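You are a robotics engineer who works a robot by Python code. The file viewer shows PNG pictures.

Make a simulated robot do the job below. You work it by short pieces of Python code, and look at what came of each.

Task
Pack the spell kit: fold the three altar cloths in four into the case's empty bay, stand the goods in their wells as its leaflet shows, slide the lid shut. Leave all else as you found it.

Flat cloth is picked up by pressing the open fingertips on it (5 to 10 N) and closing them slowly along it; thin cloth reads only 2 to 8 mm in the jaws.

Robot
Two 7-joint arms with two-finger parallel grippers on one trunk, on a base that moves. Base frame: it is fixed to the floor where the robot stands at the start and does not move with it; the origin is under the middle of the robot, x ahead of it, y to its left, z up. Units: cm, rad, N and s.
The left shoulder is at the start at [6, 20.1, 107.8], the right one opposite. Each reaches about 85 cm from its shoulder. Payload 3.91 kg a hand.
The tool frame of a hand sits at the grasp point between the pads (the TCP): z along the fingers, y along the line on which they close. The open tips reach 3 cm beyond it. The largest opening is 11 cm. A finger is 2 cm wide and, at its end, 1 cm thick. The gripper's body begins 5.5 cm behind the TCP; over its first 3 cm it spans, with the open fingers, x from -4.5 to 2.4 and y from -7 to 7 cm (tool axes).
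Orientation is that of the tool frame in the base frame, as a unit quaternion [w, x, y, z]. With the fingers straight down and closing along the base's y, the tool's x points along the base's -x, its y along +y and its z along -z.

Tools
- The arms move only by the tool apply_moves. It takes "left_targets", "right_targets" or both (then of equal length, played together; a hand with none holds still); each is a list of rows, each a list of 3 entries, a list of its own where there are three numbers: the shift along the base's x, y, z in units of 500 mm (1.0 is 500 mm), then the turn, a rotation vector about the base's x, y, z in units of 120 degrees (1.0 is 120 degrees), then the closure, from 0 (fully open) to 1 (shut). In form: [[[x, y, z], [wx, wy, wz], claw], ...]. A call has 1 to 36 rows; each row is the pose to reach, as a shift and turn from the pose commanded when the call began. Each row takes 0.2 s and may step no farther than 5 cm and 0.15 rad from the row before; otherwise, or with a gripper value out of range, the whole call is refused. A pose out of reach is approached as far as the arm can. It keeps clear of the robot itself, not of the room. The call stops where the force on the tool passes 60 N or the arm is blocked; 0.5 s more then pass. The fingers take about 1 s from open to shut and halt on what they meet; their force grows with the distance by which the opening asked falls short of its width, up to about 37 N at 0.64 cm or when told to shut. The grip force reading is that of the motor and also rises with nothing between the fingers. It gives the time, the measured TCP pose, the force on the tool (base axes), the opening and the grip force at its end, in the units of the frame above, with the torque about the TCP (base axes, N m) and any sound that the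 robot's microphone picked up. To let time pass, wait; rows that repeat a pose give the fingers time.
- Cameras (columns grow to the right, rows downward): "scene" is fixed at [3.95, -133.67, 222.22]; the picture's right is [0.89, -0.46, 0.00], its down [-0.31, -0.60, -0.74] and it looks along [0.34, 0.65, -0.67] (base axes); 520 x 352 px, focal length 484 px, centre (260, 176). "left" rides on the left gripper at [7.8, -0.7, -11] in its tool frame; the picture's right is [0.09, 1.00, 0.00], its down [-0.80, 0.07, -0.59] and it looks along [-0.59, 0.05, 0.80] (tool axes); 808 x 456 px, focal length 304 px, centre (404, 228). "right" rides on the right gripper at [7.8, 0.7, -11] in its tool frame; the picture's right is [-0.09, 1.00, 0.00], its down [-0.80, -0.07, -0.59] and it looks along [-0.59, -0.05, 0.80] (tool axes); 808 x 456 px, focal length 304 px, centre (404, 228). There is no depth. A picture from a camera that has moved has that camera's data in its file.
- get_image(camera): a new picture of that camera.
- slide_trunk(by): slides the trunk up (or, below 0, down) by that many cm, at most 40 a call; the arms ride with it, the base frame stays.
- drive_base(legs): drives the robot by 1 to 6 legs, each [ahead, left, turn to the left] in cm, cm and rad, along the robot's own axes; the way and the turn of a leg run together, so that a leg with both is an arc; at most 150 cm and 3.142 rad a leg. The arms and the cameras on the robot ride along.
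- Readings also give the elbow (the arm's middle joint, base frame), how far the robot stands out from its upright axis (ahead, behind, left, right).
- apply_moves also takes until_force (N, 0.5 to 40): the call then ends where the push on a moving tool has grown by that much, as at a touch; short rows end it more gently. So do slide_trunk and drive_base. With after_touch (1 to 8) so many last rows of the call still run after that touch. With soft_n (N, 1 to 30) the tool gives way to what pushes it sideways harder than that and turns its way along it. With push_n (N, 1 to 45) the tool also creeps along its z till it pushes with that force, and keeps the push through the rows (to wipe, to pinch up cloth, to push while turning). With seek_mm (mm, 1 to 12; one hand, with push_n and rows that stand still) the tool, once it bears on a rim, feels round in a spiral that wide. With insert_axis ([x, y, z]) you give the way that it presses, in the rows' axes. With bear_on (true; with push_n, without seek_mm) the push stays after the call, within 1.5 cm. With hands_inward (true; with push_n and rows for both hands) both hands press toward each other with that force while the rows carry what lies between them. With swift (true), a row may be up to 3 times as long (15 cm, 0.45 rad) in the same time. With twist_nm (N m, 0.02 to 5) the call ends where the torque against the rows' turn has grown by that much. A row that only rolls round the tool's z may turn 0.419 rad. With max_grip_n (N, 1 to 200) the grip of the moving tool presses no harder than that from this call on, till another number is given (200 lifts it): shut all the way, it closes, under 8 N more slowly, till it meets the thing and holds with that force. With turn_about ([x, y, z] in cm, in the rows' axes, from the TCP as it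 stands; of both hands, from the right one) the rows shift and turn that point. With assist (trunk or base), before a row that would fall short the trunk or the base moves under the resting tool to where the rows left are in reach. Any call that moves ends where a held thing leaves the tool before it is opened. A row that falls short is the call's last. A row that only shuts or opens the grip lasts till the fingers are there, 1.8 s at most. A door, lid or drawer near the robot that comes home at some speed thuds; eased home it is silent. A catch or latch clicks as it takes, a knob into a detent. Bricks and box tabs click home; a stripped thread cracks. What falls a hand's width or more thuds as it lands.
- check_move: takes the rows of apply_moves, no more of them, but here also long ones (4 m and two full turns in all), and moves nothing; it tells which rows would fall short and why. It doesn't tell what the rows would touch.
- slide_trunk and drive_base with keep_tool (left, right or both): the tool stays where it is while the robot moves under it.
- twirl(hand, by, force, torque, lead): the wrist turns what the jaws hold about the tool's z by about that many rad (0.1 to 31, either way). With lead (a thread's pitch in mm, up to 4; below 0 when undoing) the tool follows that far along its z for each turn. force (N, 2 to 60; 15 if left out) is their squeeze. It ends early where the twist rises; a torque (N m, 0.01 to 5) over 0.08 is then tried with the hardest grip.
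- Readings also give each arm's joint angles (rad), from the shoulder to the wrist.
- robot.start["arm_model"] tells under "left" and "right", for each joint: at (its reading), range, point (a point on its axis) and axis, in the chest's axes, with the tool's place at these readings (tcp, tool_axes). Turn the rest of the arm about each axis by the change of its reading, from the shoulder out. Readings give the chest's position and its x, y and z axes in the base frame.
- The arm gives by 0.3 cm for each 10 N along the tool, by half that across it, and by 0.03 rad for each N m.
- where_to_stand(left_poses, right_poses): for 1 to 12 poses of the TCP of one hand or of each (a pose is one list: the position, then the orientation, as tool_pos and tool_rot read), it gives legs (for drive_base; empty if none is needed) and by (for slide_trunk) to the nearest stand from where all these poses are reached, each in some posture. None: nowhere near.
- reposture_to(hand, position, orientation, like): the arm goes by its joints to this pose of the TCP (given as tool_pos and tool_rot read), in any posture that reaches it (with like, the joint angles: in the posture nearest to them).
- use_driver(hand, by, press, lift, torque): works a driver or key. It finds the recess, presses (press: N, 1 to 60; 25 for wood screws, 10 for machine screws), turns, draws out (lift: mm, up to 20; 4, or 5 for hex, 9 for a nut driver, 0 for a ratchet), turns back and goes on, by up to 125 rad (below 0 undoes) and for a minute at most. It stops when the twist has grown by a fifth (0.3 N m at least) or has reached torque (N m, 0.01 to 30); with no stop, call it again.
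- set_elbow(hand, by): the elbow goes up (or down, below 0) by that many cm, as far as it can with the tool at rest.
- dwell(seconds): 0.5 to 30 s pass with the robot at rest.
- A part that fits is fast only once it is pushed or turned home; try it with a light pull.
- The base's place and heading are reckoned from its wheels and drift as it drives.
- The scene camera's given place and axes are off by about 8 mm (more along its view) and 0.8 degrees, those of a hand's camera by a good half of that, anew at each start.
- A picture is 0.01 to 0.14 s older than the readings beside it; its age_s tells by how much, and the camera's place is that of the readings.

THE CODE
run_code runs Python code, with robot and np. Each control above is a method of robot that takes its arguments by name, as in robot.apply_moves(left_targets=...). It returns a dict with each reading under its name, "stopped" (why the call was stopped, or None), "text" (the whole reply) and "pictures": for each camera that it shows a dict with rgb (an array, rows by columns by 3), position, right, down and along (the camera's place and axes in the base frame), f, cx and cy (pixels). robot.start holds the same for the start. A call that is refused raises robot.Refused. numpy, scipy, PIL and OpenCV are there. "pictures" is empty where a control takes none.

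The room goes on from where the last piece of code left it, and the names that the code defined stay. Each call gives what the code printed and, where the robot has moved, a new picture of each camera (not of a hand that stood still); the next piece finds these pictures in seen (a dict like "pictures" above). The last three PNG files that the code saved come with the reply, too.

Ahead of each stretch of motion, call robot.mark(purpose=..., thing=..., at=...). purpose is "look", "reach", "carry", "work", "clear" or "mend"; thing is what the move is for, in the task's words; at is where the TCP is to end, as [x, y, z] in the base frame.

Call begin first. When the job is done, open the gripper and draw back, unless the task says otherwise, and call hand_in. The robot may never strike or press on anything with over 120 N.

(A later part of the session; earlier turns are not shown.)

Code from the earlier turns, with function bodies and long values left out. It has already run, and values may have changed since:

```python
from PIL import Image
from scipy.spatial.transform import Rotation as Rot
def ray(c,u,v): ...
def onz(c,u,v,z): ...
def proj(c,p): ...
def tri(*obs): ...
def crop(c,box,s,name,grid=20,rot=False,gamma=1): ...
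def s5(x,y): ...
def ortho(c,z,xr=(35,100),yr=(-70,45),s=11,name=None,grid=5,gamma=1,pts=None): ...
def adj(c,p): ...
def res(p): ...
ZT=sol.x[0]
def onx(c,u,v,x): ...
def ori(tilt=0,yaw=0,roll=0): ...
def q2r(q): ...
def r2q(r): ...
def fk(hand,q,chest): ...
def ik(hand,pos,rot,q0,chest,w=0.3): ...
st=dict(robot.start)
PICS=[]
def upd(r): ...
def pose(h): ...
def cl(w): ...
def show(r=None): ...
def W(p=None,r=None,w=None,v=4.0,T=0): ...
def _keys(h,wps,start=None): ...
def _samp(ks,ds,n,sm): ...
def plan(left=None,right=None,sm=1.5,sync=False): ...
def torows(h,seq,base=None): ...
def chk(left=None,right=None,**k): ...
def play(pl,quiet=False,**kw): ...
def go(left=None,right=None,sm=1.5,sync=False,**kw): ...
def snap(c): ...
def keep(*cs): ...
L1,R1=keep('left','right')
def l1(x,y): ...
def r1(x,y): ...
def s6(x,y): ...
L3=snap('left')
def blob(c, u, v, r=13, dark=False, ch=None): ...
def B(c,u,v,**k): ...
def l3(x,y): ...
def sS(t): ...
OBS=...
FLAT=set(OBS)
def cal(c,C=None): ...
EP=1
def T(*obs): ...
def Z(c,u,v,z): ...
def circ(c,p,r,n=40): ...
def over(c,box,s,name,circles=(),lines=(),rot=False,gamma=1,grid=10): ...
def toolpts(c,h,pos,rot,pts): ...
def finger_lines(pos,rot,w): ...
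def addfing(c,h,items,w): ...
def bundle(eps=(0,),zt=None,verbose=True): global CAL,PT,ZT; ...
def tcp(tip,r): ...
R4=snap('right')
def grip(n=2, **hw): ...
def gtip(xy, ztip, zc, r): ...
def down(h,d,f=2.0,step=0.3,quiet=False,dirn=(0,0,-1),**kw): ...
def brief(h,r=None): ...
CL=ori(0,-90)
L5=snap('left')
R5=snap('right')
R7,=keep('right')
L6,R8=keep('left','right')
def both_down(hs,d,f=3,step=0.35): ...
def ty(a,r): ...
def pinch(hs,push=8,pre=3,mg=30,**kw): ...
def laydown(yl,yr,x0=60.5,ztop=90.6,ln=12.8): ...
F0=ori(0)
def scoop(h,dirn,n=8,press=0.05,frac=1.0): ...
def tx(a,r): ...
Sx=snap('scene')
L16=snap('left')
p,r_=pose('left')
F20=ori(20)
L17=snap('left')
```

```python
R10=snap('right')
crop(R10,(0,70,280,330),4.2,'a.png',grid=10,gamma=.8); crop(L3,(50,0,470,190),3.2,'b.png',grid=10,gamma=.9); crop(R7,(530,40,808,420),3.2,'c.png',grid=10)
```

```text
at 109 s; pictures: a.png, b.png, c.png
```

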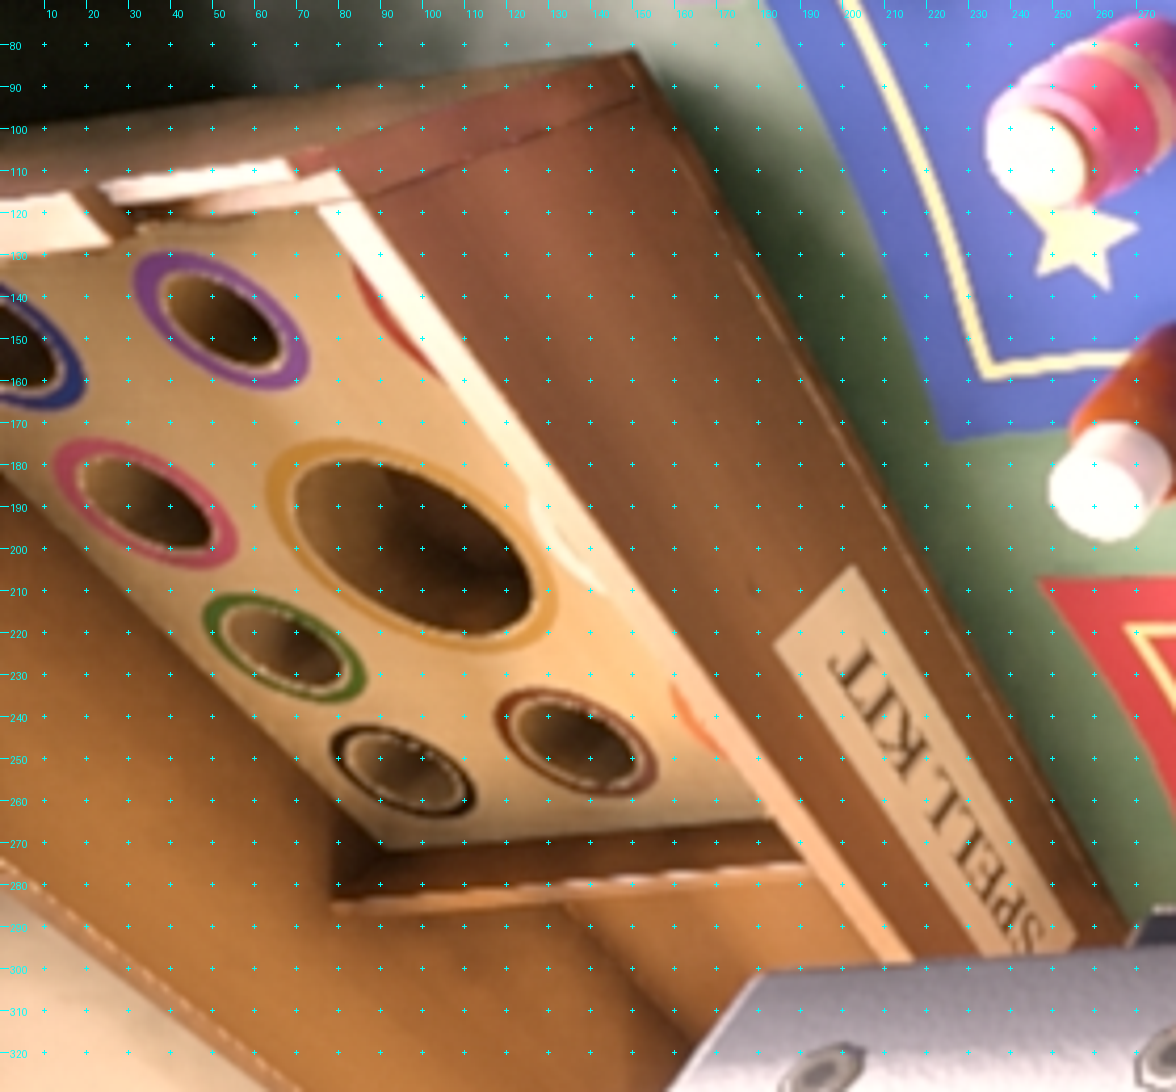

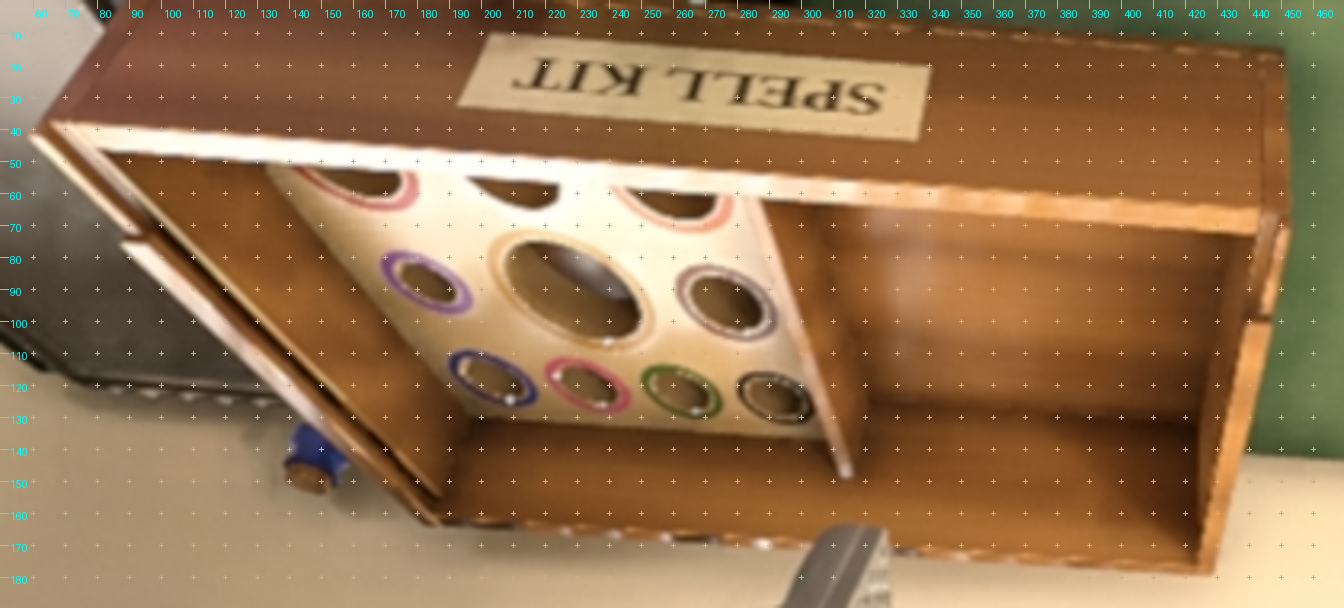

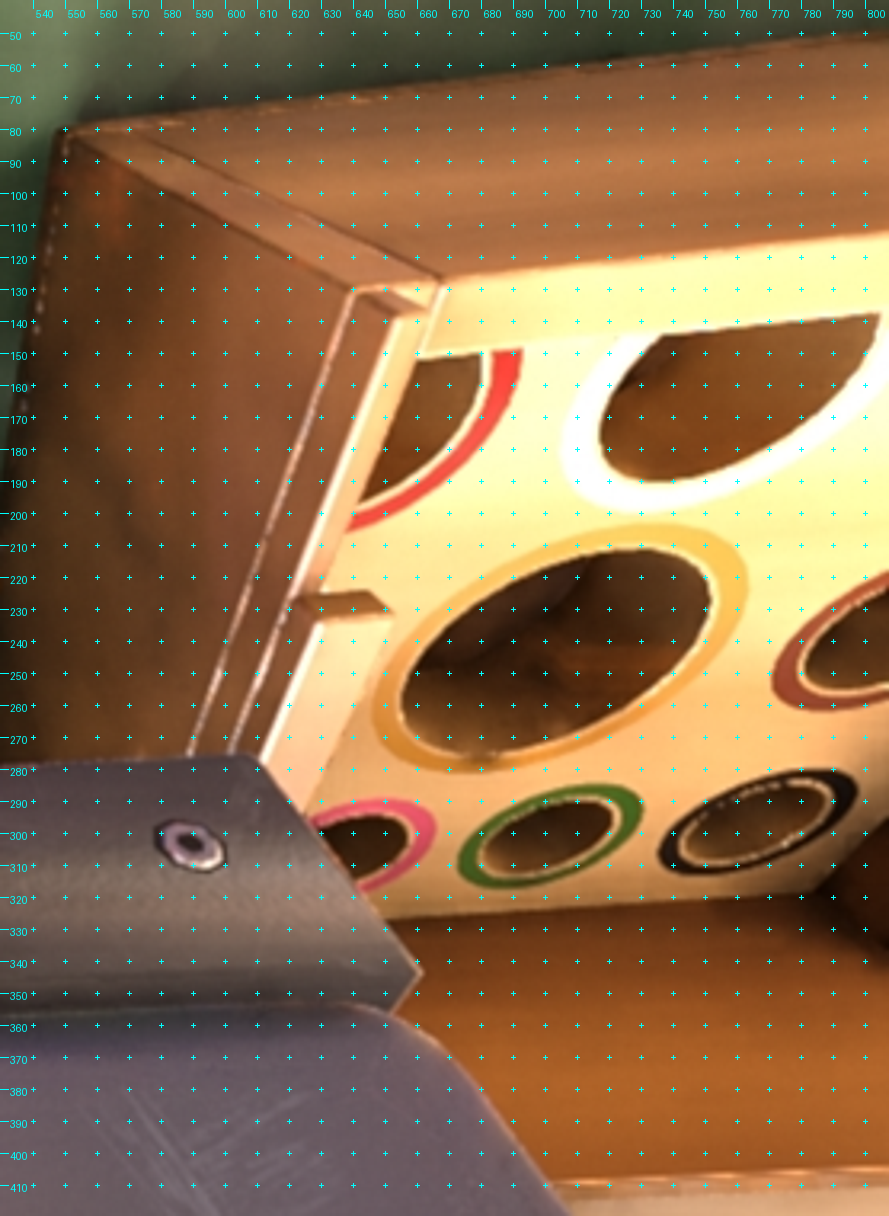

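```python
for p in PICS:
    if 'ep' not in p: p['ep']=1
OBS['w_brown']=[l1(752,108),(L3,276.5,94.2),(R10,136.6,246.2)]
OBS['w_tin']=[(L3,228.3,90.5,1),(R10,97.5,199.5,1),(R7,704.5,242,1.5)]
OBS['w_pink']=[(L3,233.2,119.8),(R10,34,189.5)]
OBS['w_green']=[(L3,262.5,122),(R10,67.3,223.7),(R7,701.5,301.3)]
OBS['w_black']=[(L3,291.7,124),(R10,95.5,253),(R7,766.5,296.5)]
OBS['w_cry']=[(L3,182.8,87.8),(R10,52,145.7)]
OBS['lab_tr']=[(L3,192.3,32.3),(R10,183.5,223)]
OBS['lab_br']=[(L3,202.5,9.7),(R10,202.3,204)]
OBS['lab_bl']=[(L3,340.3,20.3),l1(512,311),r1(628,585),(R5,513,194.5)]
OBS['lab_tl']+=[(R5,525,218.7)]
OBS['div']=[(L3,314,148.5,1),(R10,78.5,285,1)]
OBS['lipR']=[(L3,87.5,75.5,1),(R10,16.5,115.5,1),(R7,629,234,1)]
OBS['gd_fr']=[(L3,58,42,1),(R10,66.5,107,1),(R7,653,139,1)]
OBS['fw_r']=[(R10,85,117.5,1),(R7,668,127,1),(L3,70,38,1)]
OBS['RSbl']+=[B(R4,660,154,r=22),B(R5,658,69,r=25)]
OBS['RSbr']=[B(L1,348,140),B(R5,425,92,r=23)]; FLAT.add('RSbr')
OBS['BSbr']+=[B(R5,52,141,r=21)]
OBS['KSl']+=[B(L5,308,107,r=20),B(L6,265,165,r=27)]
OBS['KSr']+=[B(R8,541,175,r=27)]
OBS['KSbl']=[B(L5,499,128,r=20),B(L6,540,192,r=27)];FLAT.add('KSbl')
OBS['Bl_bl']=[(L1,272,163),(R10,235,158.3),(R5,299.5,160.5)];FLAT.add('Bl_bl')
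OBS['Rc_br']=[(R10,246,207),(R5,372,166.5),(R4,405,226.5)];FLAT.add('Rc_br')
bundle()
for n,p in PT.items():
    if n not in FLAT: print(n,p.round(2))
print('floor',Z(L3,321,125,80.6),Z(L3,424,129,80.6))
```

```text
ZT 79.86 rms 0.46
{'left': array([-0.1417,  0.0797, -0.3751, -0.0015,  0.0024, -0.0011]), 'right': array([ 0.1741, -0.4318,  0.0815, -0.0029,  0.003 , -0.0014]), 'scene': array([-0.2643, -0.5565,  0.381 , -0.0189,  0.0158,  0.0083]), 'ep': {0: array([ 0.03182192, -0.10303732,  0.00037866])}}
sd [0.0571 0.0485 0.0497 0.0466 0.0014 0.0011 0.0008 0.0312 0.037  0.0383
 0.0014 0.0007 0.0006]
[('w_tin', 'right', 109.2, array([1.4, 0.9])), ('w_tin', 'right', 38.1, array([-0.9,  2.3]))]
lidS_r [65.09 10.14 80.4 ]
lidS_l [70.02 27.36 80.83]
lid_bl [75.99 33.47 80.66]
lid_fl [59.99 38.4  80.37]
lid_fr [50.72  6.49 80.46]
lab_tl [ 69.97 -16.7   85.4 ]
lip [72.59 -5.82 88.27]
gd_fl [69.68 -5.95 87.66]
case_bl [87.1  -5.49 88.25]
w_brown [ 79.44 -25.45  82.82]
w_tin [ 79.41 -31.3   82.94]
w_pink [ 84.73 -32.9   82.87]
w_green [ 84.56 -28.9   82.88]
shelf [ 69.46 -32.39 118.68]
w_black [ 84.42 -24.92  82.89]
w_cry [ 79.76 -36.75  82.87]
lab_tr [ 70.31 -29.71  85.46]
lab_br [ 70.28 -29.74  82.3 ]
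lab_bl [ 69.88 -16.69  82.23]
div [ 86.97 -22.05  84.72]
lipR [ 73.78 -40.4   88.29]
gd_fr [ 70.76 -40.54  87.83]
fw_r [ 70.7  -39.74  87.21]
floor [ 86.79 -21.66  80.6 ] [85.67 -6.41 80.6 ]
at 109 s; pictures: none, as the robot has not moved
```

```python
YAW=1.79; CF=np.array([70.22,-23.245,0]); RC=Rot.from_euler('z',YAW,degrees=True)
def c2b(p): return RC.apply(np.array(p,float))+CF
def b2c(p): return RC.inv().apply(np.array(p,float)-CF)
BOX={'front':([0,-17.3,80],[.8,17.3,87.25]),'back':([16.6,-17.3,80],[17.4,17.3,88.3]),'leftw':([0,16.5,80],[17.4,17.3,88.3]),'rightw':([0,-17.3,80],[17.4,-16.5,88.3]),
 'div':([.8,.45,80],[16.6,.9,84.75]),'insert':([.8,-16.5,80],[16.6,.45,82.9]),'floor':([0,0,79],[17.4,17.3,80.7]),
 'shelf':([-1.1,-9.3,116.6],[21,90,118.8]),'sill':([14,-80,100],[22,-9,105]),'wall':([19.5,-80,70],[25,90,200]),'table':([-30,-41,70],[20,200,80.05])}
def boxpts(lo,hi,s=0.7):
    ax=[np.linspace(a,b,max(2,int(np.ceil((b-a)/s))+1)) for a,b in zip(lo,hi)]
    g=np.stack(np.meshgrid(*ax,indexing='ij'),-1).reshape(-1,3); m=np.zeros(len(g),bool)
    for k in range(3): m|=(g[:,k]==ax[k][0])|(g[:,k]==ax[k][-1])
    return g[m]
_body=boxpts([-4.5,-7,-12],[2.4,7,-5.5]); _cam=boxpts([6.3,-2.2,-13.5],[9.5,2.2,-10.3])
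_a=np.linspace(0,6.28,20); _wr=np.array([[4*np.cos(a),4*np.sin(a),z] for a in _a for z in np.arange(-20.5,-12,.8)]+[[4*np.cos(a)*np.cos(b),4*np.sin(a)*np.cos(b),-20.5-4*np.sin(b)] for a in _a for b in np.linspace(0,1.57,6)])
def handparts(w):
    f=np.vstack([boxpts([-1,w/2,0],[1,w/2+1,3],.33),boxpts([-1.1,w/2,-2],[1.1,w/2+1.75,0],.33),boxpts([-1.2,w/2,-5.5],[1.2,w/2+2.1,-2],.5)])
    return {'fing':np.vstack([f,f*[1,-1,1]]),'body':_body,'cam':_cam,'wrist':_wr}
def sdbox(p,lo,hi):
    d=np.maximum(np.array(lo)-p,p-np.array(hi)); return np.linalg.norm(np.maximum(d,0),axis=1)+np.minimum(d.max(1),0)
def clear(seq,cyl={},thr=1.5,skip=(),wfix=None):
    out={}
    for i,(p,r,g) in enumerate(seq):
        for pn,pts in handparts(11*(1-g) if wfix is None else max(wfix,11*(1-g))).items():
            q=p+r.apply(pts); qc=b2c(q)
            ds={bn:sdbox(qc,*b).min() for bn,b in BOX.items()}
            for cn,(c,rad,top) in cyl.items():
                d=np.stack([np.linalg.norm(q[:,:2]-np.array(c[:2]),axis=1)-rad,q[:,2]-top],1); ds[cn]=(np.linalg.norm(np.maximum(d,0),axis=1)+np.minimum(d.max(1),0)).min()
            for bn,d in ds.items():
                if bn not in skip and d<thr and d<out.get((pn,bn),(9,))[0]: out[(pn,bn)]=(round(float(d),2),i)
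    return out
F45=ori(45,YAW)
tp=np.array([53.0,13.15,82.9])
robot.mark(purpose='reach',thing='the crease of the folded black altar cloth',at=list(tcp(tp-[0,0,2],F45)))
go(left=[W(tcp(tp+[0,0,1.5],F45),F45,4.3,v=2.5),W(tcp(tp-[0,0,1],F45),v=1.5)],quiet=True); brief('left')
r=down('left',1.5,3,quiet=True); brief('left'); print('tip corner z',(pose('left')[0]+pose('left')[1].apply([1,0,3])).round(2))
```

```text
left t 111.0 [50.84 13.16 83.92] F [0.1, 0.3, -0.2] w 4.34 gf 0.0 | None
left t 112.6 [50.82 13.16 83.02] F [-0.2, 0.0, 1.0] w 4.34 gf 0.0 | stopped in row 5 (left hand): the force on the tool changed by as much as was asked; the commanded pose now lies on the row's line, as far along as the tool got
tip corner z [52.24 13.19 80.2 ]
at 113 s; pictures: scene, left
```

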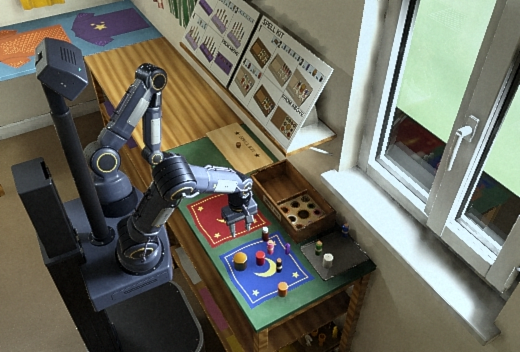

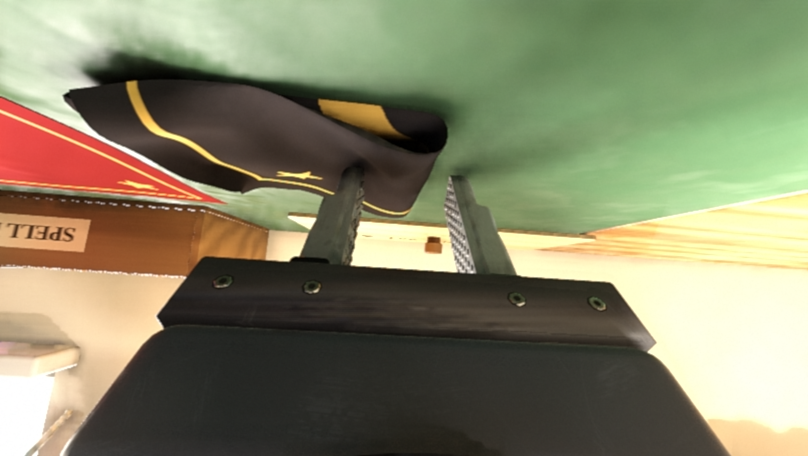

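```python
robot.mark(purpose='work',thing='pinch the crease of the folded black altar cloth',at=list(pose('left')[0]+[0,-2,0]))
r=scoop('left',(0.03,-1,0),press=0.12); brief('left')
L18=snap('left')
p,_=pose('left'); tip=p+F45.apply([0,0,3])
robot.mark(purpose='carry',thing="the folded black altar cloth to the case's bay",at=list(tcp([58,1,97],F45)))
go(left=[W(p+[0,0,.5],T=2),W(tcp([53,8,87],F45),F45,v=1.8),W(tcp([55,4,93],F45),v=2),W(tcp([58,1,97],F45),v=2)])
Sx=snap('scene'); crop(Sx,(150,90,290,220),8,'a.png',grid=0,gamma=.7); Image.fromarray(L18['rgb']).save('b.png')
```

```text
left t 115.0 [50.92 11.28 83.03] F [-0.9, 3.8, 5.0] w 0.5 gf 4.8 | None
t 118.2 stopped: None
  left [55.9   0.65 98.96] z [ 0.7   0.01 -0.71] y [-0.03  1.   -0.01] F [-0.2, 0.2, -0.3] w 0.19 gf 37.7 q [-0.74  0.42 -0.45  2.32  0.99 -0.41 -0.81] elb [27.3, 9.3, 140.0]
  right [ 50.02 -36.02  96.96] z [ 0.  0. -1.] y [-1. -0. -0.] F [0.2, 0.3, -0.1] w 4.46 gf 0.1 q [ 0.15  0.32  0.19  2.03 -0.55  0.87 -1.17] elb [27.6, -45.4, 137.4]
  > left joints allow a turn about the tool's z of: [4.887, -4.014]
  > robot x, y, heading: [11.27, -13.14, 0.006]
  > chest position: [11.18, -12.81, 107.84]
  > stops so far: 1
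at 118 s; pictures: scene, left, a.png, b.png
```

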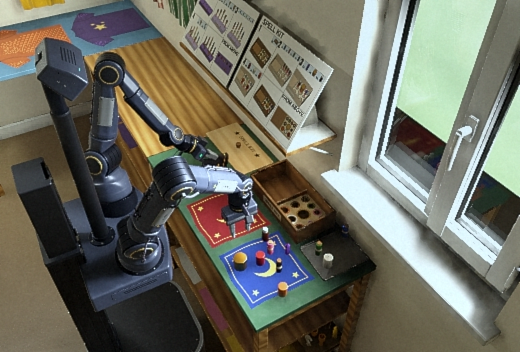

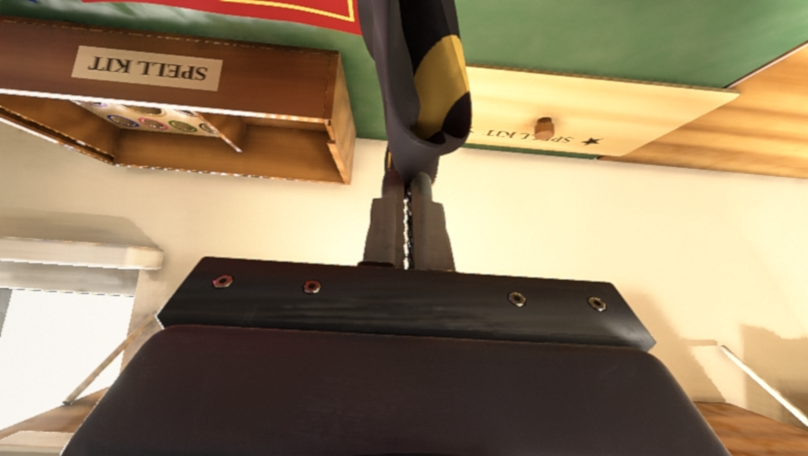

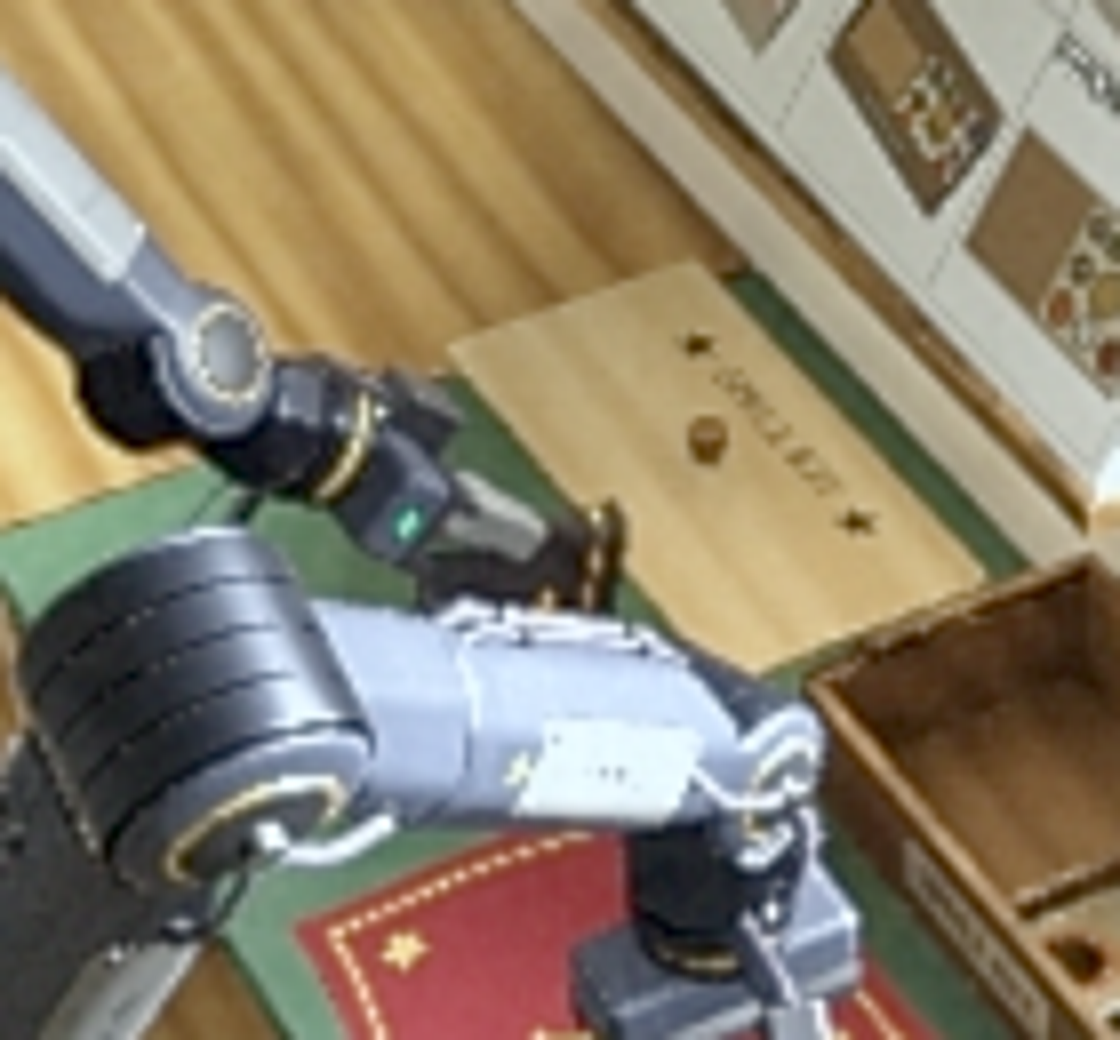

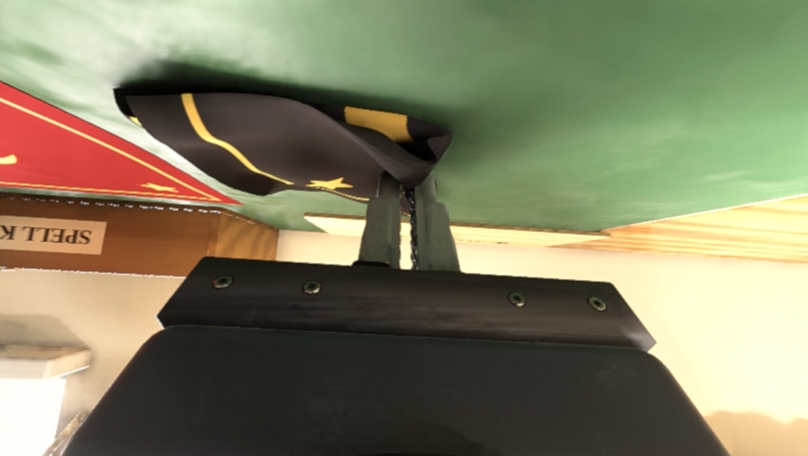

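```python
lw=[W(tcp([62,-7,99],F45),F45,v=2),W(tcp([67,-10,99.3],F45),v=2)]
print(clear(plan(left=lw)['left'],thr=3))
go(left=lw)
Sx=snap('scene')
p,_=pose('left'); tip=p+F45.apply([0,0,3])
over(Sx,(190,110,310,230),9,'a.png',lines=[[tip+[-6.7,0,-k],tip+[5.3,0,-k]] for k in(0,5,10,15)],grid=0,gamma=.6)
```

```text
{}
t 121.7 stopped: None
  left [ 64.89 -10.04 101.36] z [ 0.71  0.02 -0.71] y [-0.03  1.   -0.  ] F [-0.2, -0.1, -0.3] w 0.19 gf 37.0 q [-0.85  0.69 -0.41  1.88  1.72 -0.4  -1.37] elb [31.3, 1.2, 137.9]
  right [ 50.01 -36.05  96.95] z [ 0.  0. -1.] y [-1. -0. -0.] F [0.1, 0.4, 0.1] w 4.46 gf 0.1 q [ 0.15  0.32  0.19  2.04 -0.55  0.87 -1.17] elb [27.6, -45.4, 137.5]
  > left joints allow a turn about the tool's z of: [1.571, -5.236]
  > robot x, y, heading: [11.27, -13.14, 0.006]
  > chest position: [11.21, -12.84, 107.84]
  > stops so far: 1
at 122 s; pictures: scene, left, a.png
```

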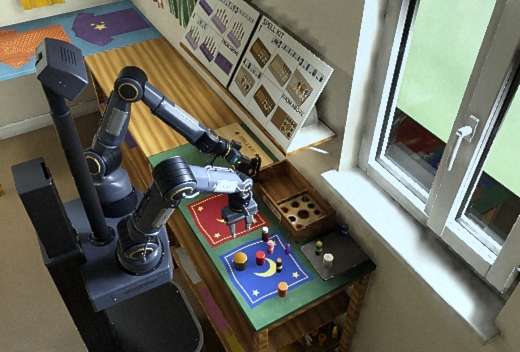

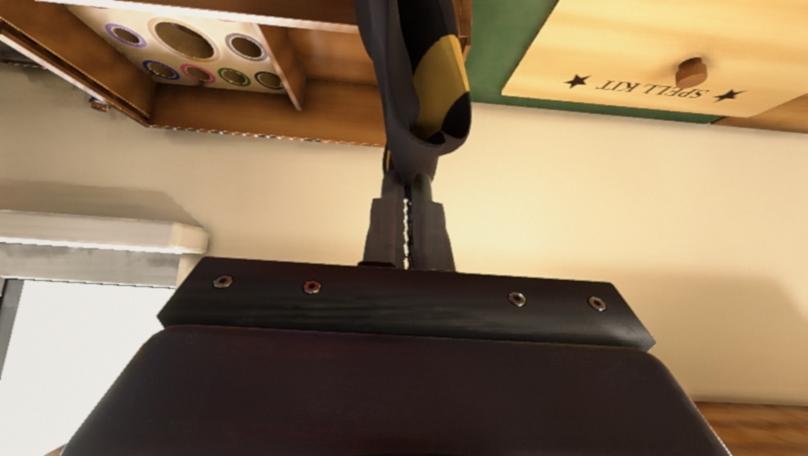

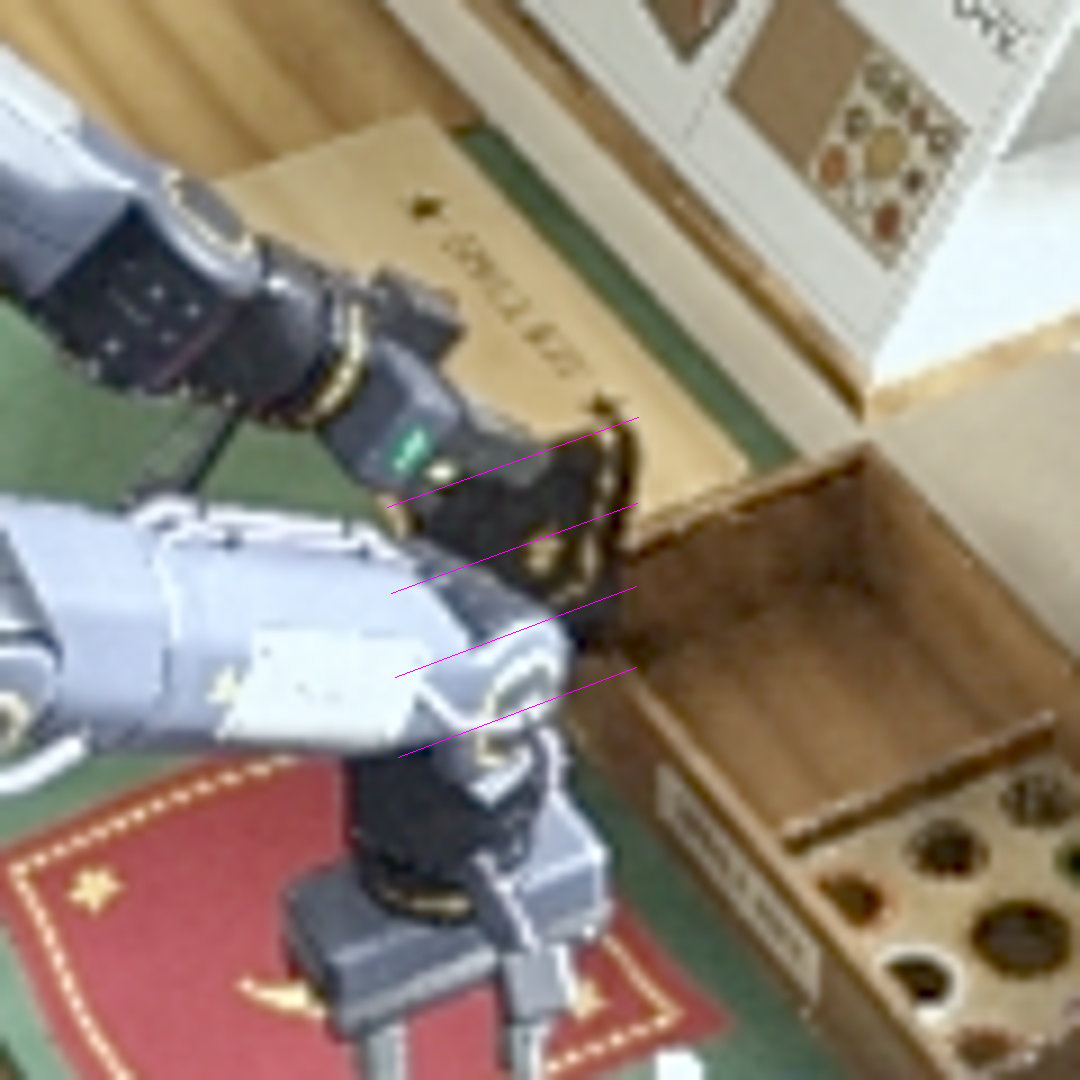

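```python
def avg(c,n=10):
    ps=[robot.get_image(camera=c)['pictures'][c] for i in range(n)]
    p=dict(ps[0]); p['rgb']=np.mean([q['rgb'] for q in ps],0).round().astype(np.uint8); p['cam']=c; p['t']=st['time_s']; p['ep']=EP; return p
Sx=avg('scene',12)
crop(Sx,(220,140,280,200),16,'a.png',grid=0,gamma=.45)
Lx=avg('left',3); crop(Lx,(300,0,520,220),4.5,'b.png',grid=0,gamma=.5)
```

```text
at 122 s; pictures: a.png, b.png
```

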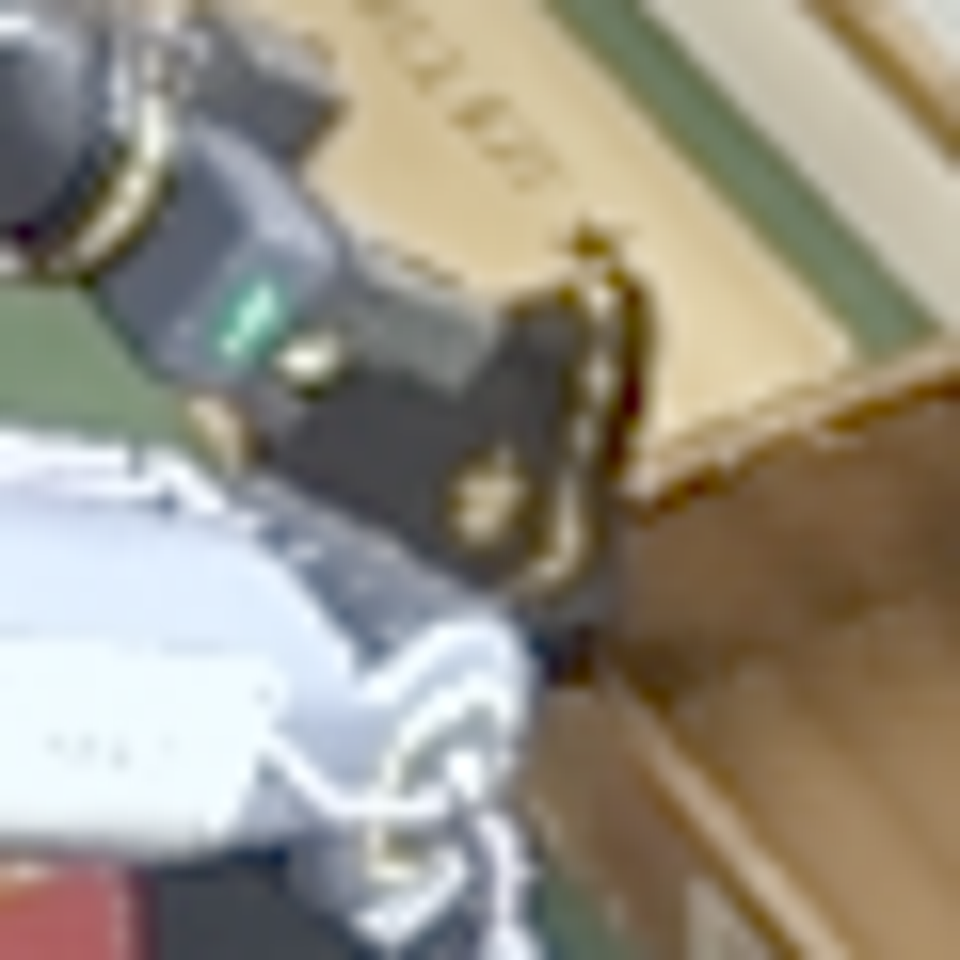

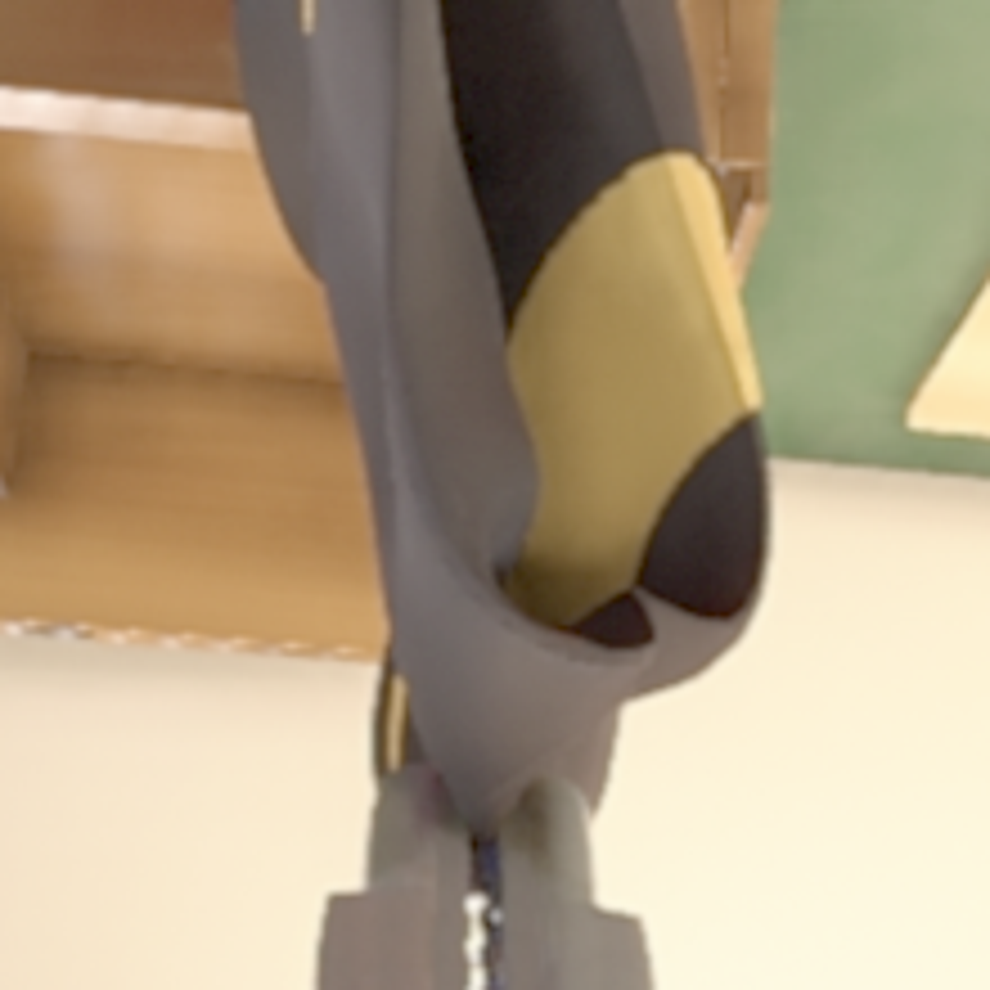

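```python
def TW(tip,r,w=None,v=2.0,T=0): return W(tcp(tip,r),r,w,v,T)
F47=ori(47,YAW); F40=ori(40,YAW); F35=tx(8,ori(34,YAW))
enter=[TW([68,-10.5,101.5],F45),TW([73,-10.5,101.3],F47),TW([79.2,-10,99.8],F47),TW([79.2,-9.2,95],F45)]
lay=[TW([79.3,-9.2,94],F45,v=1.3),TW([79.3,-11.8,90.8],F45,v=1.3),TW([79.3,-15.8,86.8],F40,v=1.3),TW([79.3,-19.2,83.4],F35,v=1.3)]
print(clear(plan(left=enter+lay)['left'],thr=2.5)); chk(left=enter+lay)
```

```text
{('wrist', 'shelf'): (1.69, 7), ('fing', 'div'): (0.9, 22), ('fing', 'floor'): (2.0, 22), ('body', 'front'): (1.82, 22), ('fing', 'insert'): (2.35, 22)}
23 rows: every row is in reach
at 122 s; pictures: scene
```

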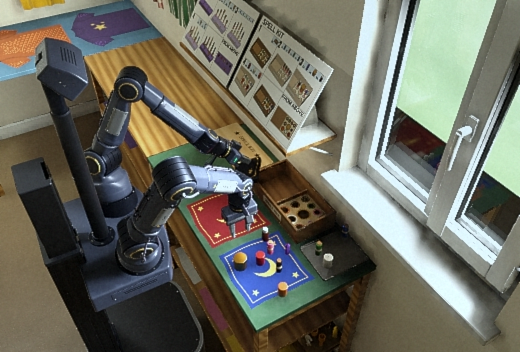

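```python
robot.mark(purpose='carry',thing="the folded black altar cloth into the case's bay",at=list(lay[-1]['p']))
go(left=enter)
Sx=avg('scene',6); crop(Sx,(230,130,320,220),11,'a.png',grid=0,gamma=.55)
```

```text
t 124.5 stopped: None
  left [77.06 -9.3  97.13] z [ 0.71  0.02 -0.71] y [-0.03  1.    0.  ] F [-0.4, 0.0, -0.2] w 0.19 gf 37.5 q [-0.57  0.95 -0.32  1.46  1.93 -0.35 -1.71] elb [40.1, 0.1, 131.4]
  right [ 50.03 -36.05  96.96] z [ 0.  0. -1.] y [-1. -0. -0.] F [0.1, 0.4, -0.1] w 4.46 gf 0.1 q [ 0.15  0.32  0.19  2.04 -0.54  0.87 -1.17] elb [27.5, -45.4, 137.4]
  > left joints allow a turn about the tool's z of: [1.396, -5.411]
  > robot x, y, heading: [11.27, -13.14, 0.006]
  > chest position: [11.25, -12.84, 107.8]
  > stops so far: 1
at 125 s; pictures: scene, left, a.png
```

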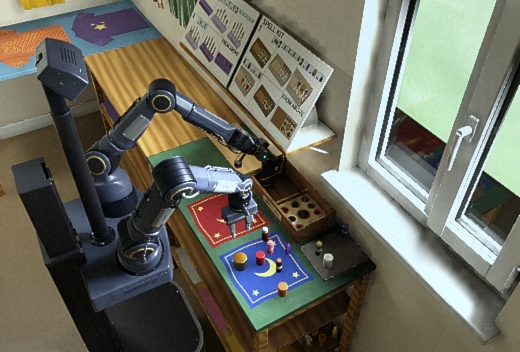

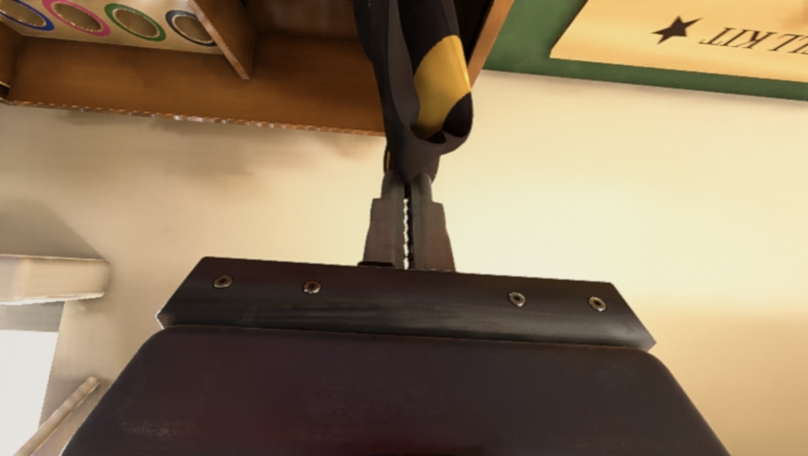

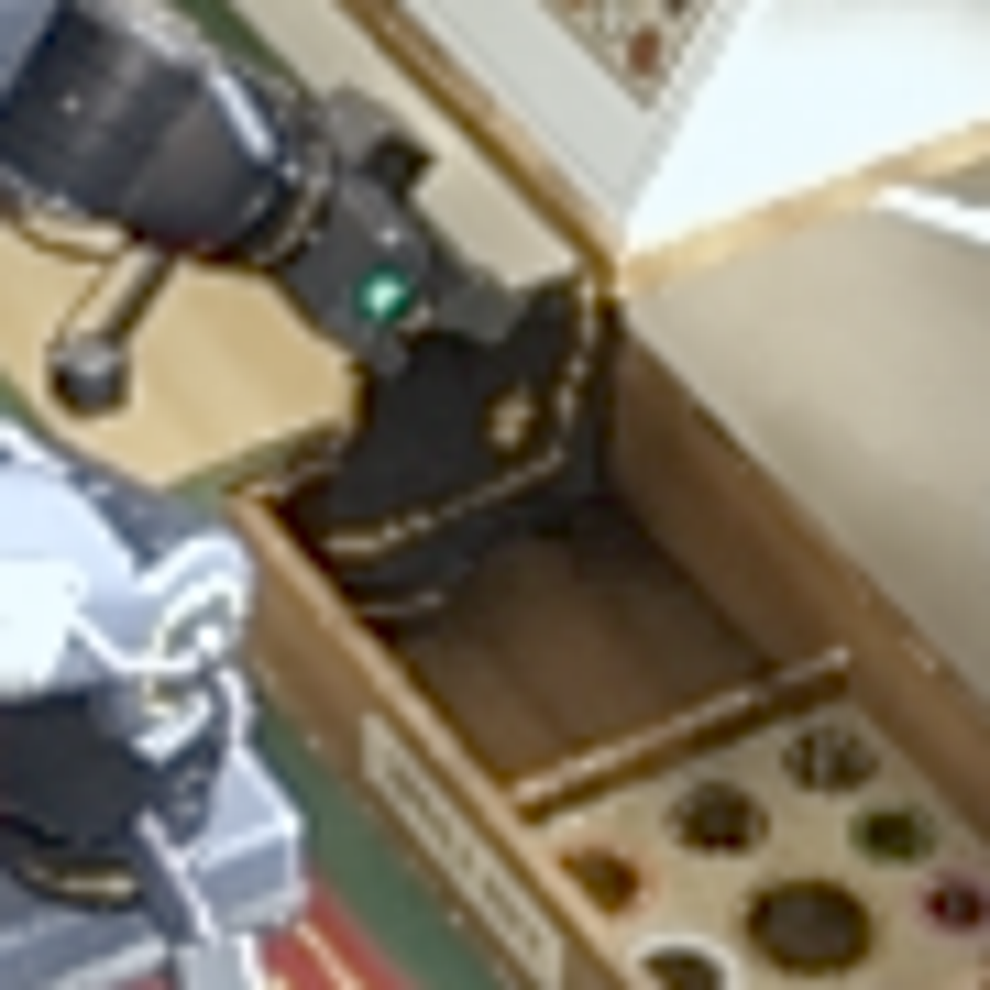

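```python
def ony(c,u,v,y):
    o,d=ray(cal(c),u,v); return (o+d*(y-o[1])/d[1]).round(1)
f=lambda x,y:(230+x/11-.5,130+y/11-.5)
for nm,q in dict(tip=(500,325),outer_near=(340,545),outer_far=(555,460),star=(512,420),low_line=(400,610),low_line2=(440,598),low_edge=(410,630),far_low=(560,535),top_far=(590,285)).items():
    print(nm,[ony(Sx,*f(*q),y) for y in(-11,-9.5,-8)])
```

```text
tip [array([ 78.3, -11. ,  95.9]), array([79.2, -9.5, 94.3]), array([80.1, -8. , 92.8])]
outer_near [array([ 71.8, -11. ,  87.9]), array([72.7, -9.5, 86.3]), array([73.5, -8. , 84.6])]
outer_far [array([ 80.9, -11. ,  88.1]), array([81.8, -9.5, 86.5]), array([82.8, -8. , 84.8])]
star [array([ 79., -11.,  91.]), array([79.9, -9.5, 89.4]), array([80.8, -8. , 87.8])]
low_line [array([ 74.4, -11. ,  83.4]), array([75.3, -9.5, 81.7]), array([76.1, -8. , 80. ])]
low_line2 [array([ 76.1, -11. ,  83.2]), array([77. , -9.5, 81.5]), array([77.9, -8. , 79.8])]
low_edge [array([ 74.9, -11. ,  82.1]), array([75.7, -9.5, 80.4]), array([76.6, -8. , 78.7])]
far_low [array([ 81.3, -11. ,  84.1]), array([82.2, -9.5, 82.4]), array([83.2, -8. , 80.7])]
top_far [array([ 82. , -11. ,  96.3]), array([83. , -9.5, 94.7]), array([84. , -8. , 93.1])]
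at 125 s; pictures: none, as the robot has not moved
```

```python
go(left=lay)
Sx=avg('scene',6); crop(Sx,(230,130,320,220),11,'a.png',grid=0,gamma=.55); Lx=avg('left',2); crop(Lx,(200,0,700,290),2.4,'b.png',grid=0,gamma=.55,rot=True)
```

```text
t 128.1 stopped: None
  left [ 77.57 -19.58  85.89] z [ 0.56  0.13 -0.82] y [-0.03  0.99  0.14] F [-0.7, 0.6, 0.1] w 0.19 gf 37.4 q [-0.53  1.37 -0.08  0.98  2.12 -0.72 -1.97] elb [45.6, -5.9, 120.1]
  right [ 50.02 -36.08  96.94] z [ 0.  0. -1.] y [-1. -0. -0.] F [-0.1, 0.3, -0.2] w 4.46 gf 0.0 q [ 0.15  0.32  0.19  2.04 -0.55  0.87 -1.17] elb [27.6, -45.4, 137.5]
  > left joints allow a turn about the tool's z of: [1.047, -5.236]
  > robot x, y, heading: [11.27, -13.14, 0.006]
  > chest position: [11.26, -12.88, 107.88]
  > stops so far: 1
at 128 s; pictures: scene, left, a.png, b.png
```

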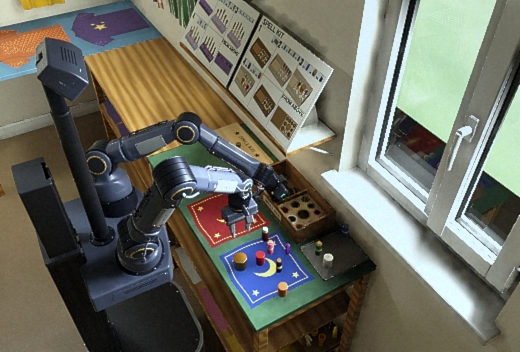

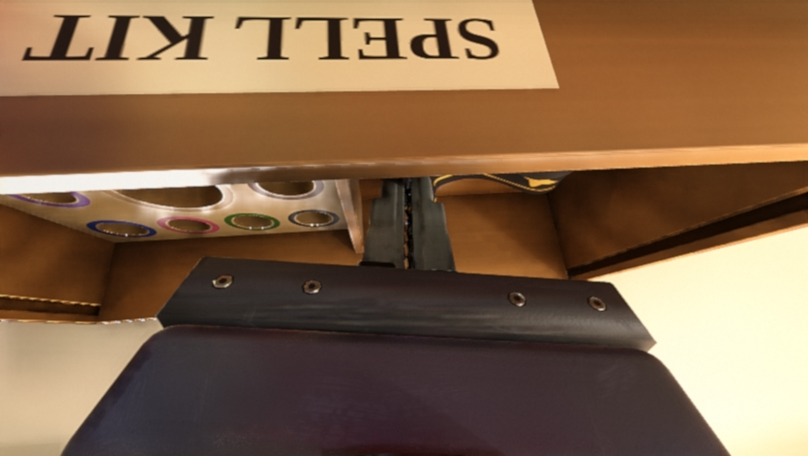

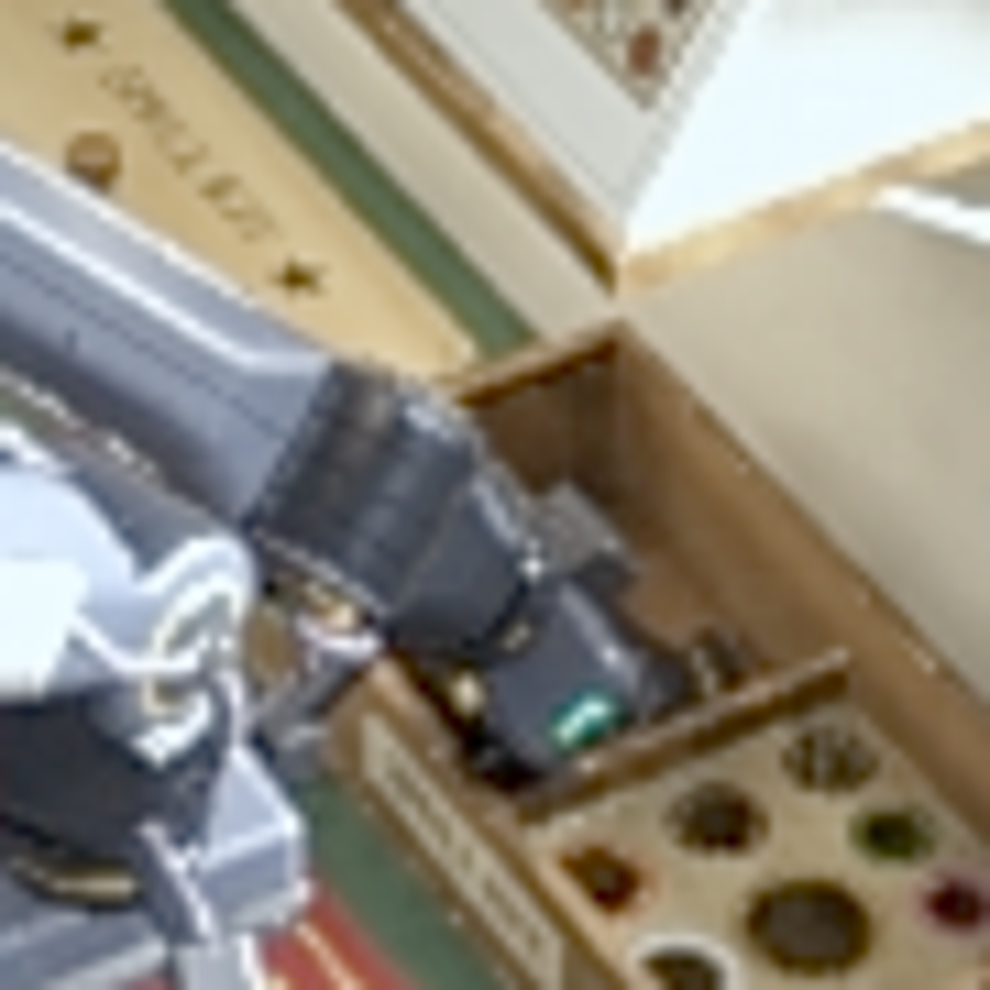

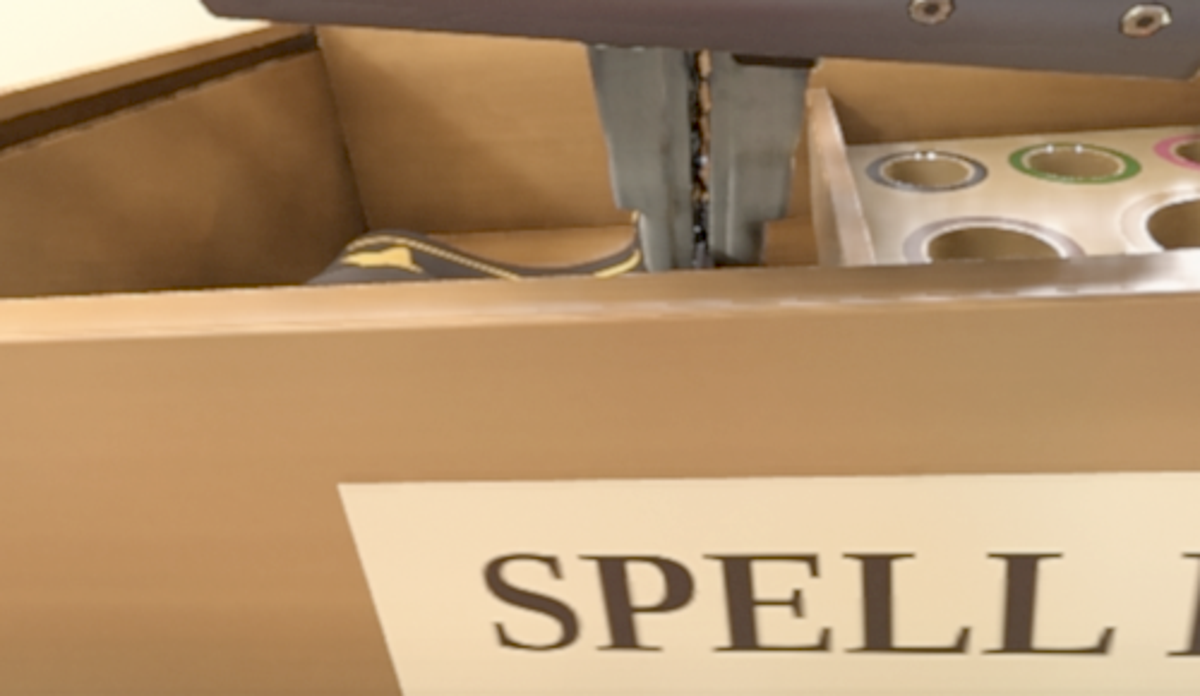

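```python
out=[TW([79.3,-19.0,83.9],F35,1.4,T=2.5),TW([79,-20,87],F35,1.6,v=1.5),TW([77,-19,90.5],ori(32,0),2,v=2.5),W([66,-14,94],ori(15,-35),3.5),W([63,-10,94],CL,4.5)]
print(clear(plan(left=out)['left'],thr=2.5)); chk(left=out)
```

```text
{('fing', 'div'): (0.79, 1), ('fing', 'insert'): (1.93, 3), ('fing', 'floor'): (2.09, 0), ('body', 'front'): (1.83, 0), ('wrist', 'shelf'): (2.08, 19)}
21 rows: left hand would fall short: row 16, 17, 18, 19, 20, 21 (row 16: joint 7 at its end (1 is at the shoulder); short by 0.2 cm and 0.052 rad; another posture of the arm reaches the last pose; with assist the robot looks for a place from which the rows are in reach)
at 128 s; pictures: scene
```

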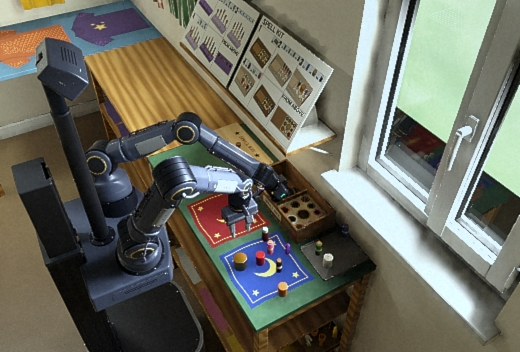

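```python
out=[TW([79.3,-19.0,83.9],F35,1.4,T=2.5),TW([79,-20,87],F35,1.6,v=1.5),TW([77,-19,90.5],ori(35,0),2,v=2.5),TW([65,-11,95],ori(38,-10),4.5,v=3.5)]
print(clear(plan(left=out)['left'],thr=2.5)); chk(left=out)
robot.mark(purpose='clear',thing='the black altar cloth in the bay',at=list(out[-1]['p']))
go(left=out)
Sx=avg('scene',6); crop(Sx,(240,145,320,220),12,'a.png',grid=0,gamma=.55); Lx=avg('left',2); crop(Lx,(250,0,600,200),3.4,'b.png',grid=0,gamma=.55,rot=True)
```

```text
{('fing', 'div'): (0.79, 2), ('fing', 'insert'): (1.91, 3), ('fing', 'floor'): (2.09, 0), ('body', 'front'): (1.83, 0)}
13 rows: every row is in reach
t 131.3 stopped: None
  left [ 63.17 -10.7   97.33] z [ 0.61 -0.1  -0.79] y [0.17 0.99 0.  ] F [-0.6, 0.4, 0.7] w 4.34 gf 0.0 q [-0.71  0.7  -0.31  1.91  1.75 -0.27 -1.6 ] elb [33.5, 2.9, 137.1]
  right [ 50.04 -36.05  96.95] z [ 0.  0. -1.] y [-1. -0. -0.] F [0.2, 0.5, -0.2] w 4.46 gf 0.0 q [ 0.15  0.32  0.19  2.03 -0.55  0.87 -1.17] elb [27.6, -45.4, 137.4]
  > left joints allow a turn about the tool's z of: [1.396, -5.585]
  > robot x, y, heading: [11.27, -13.14, 0.006]
  > chest position: [11.22, -12.84, 107.84]
  > stops so far: 1
at 131 s; pictures: scene, left, a.png, b.png
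```

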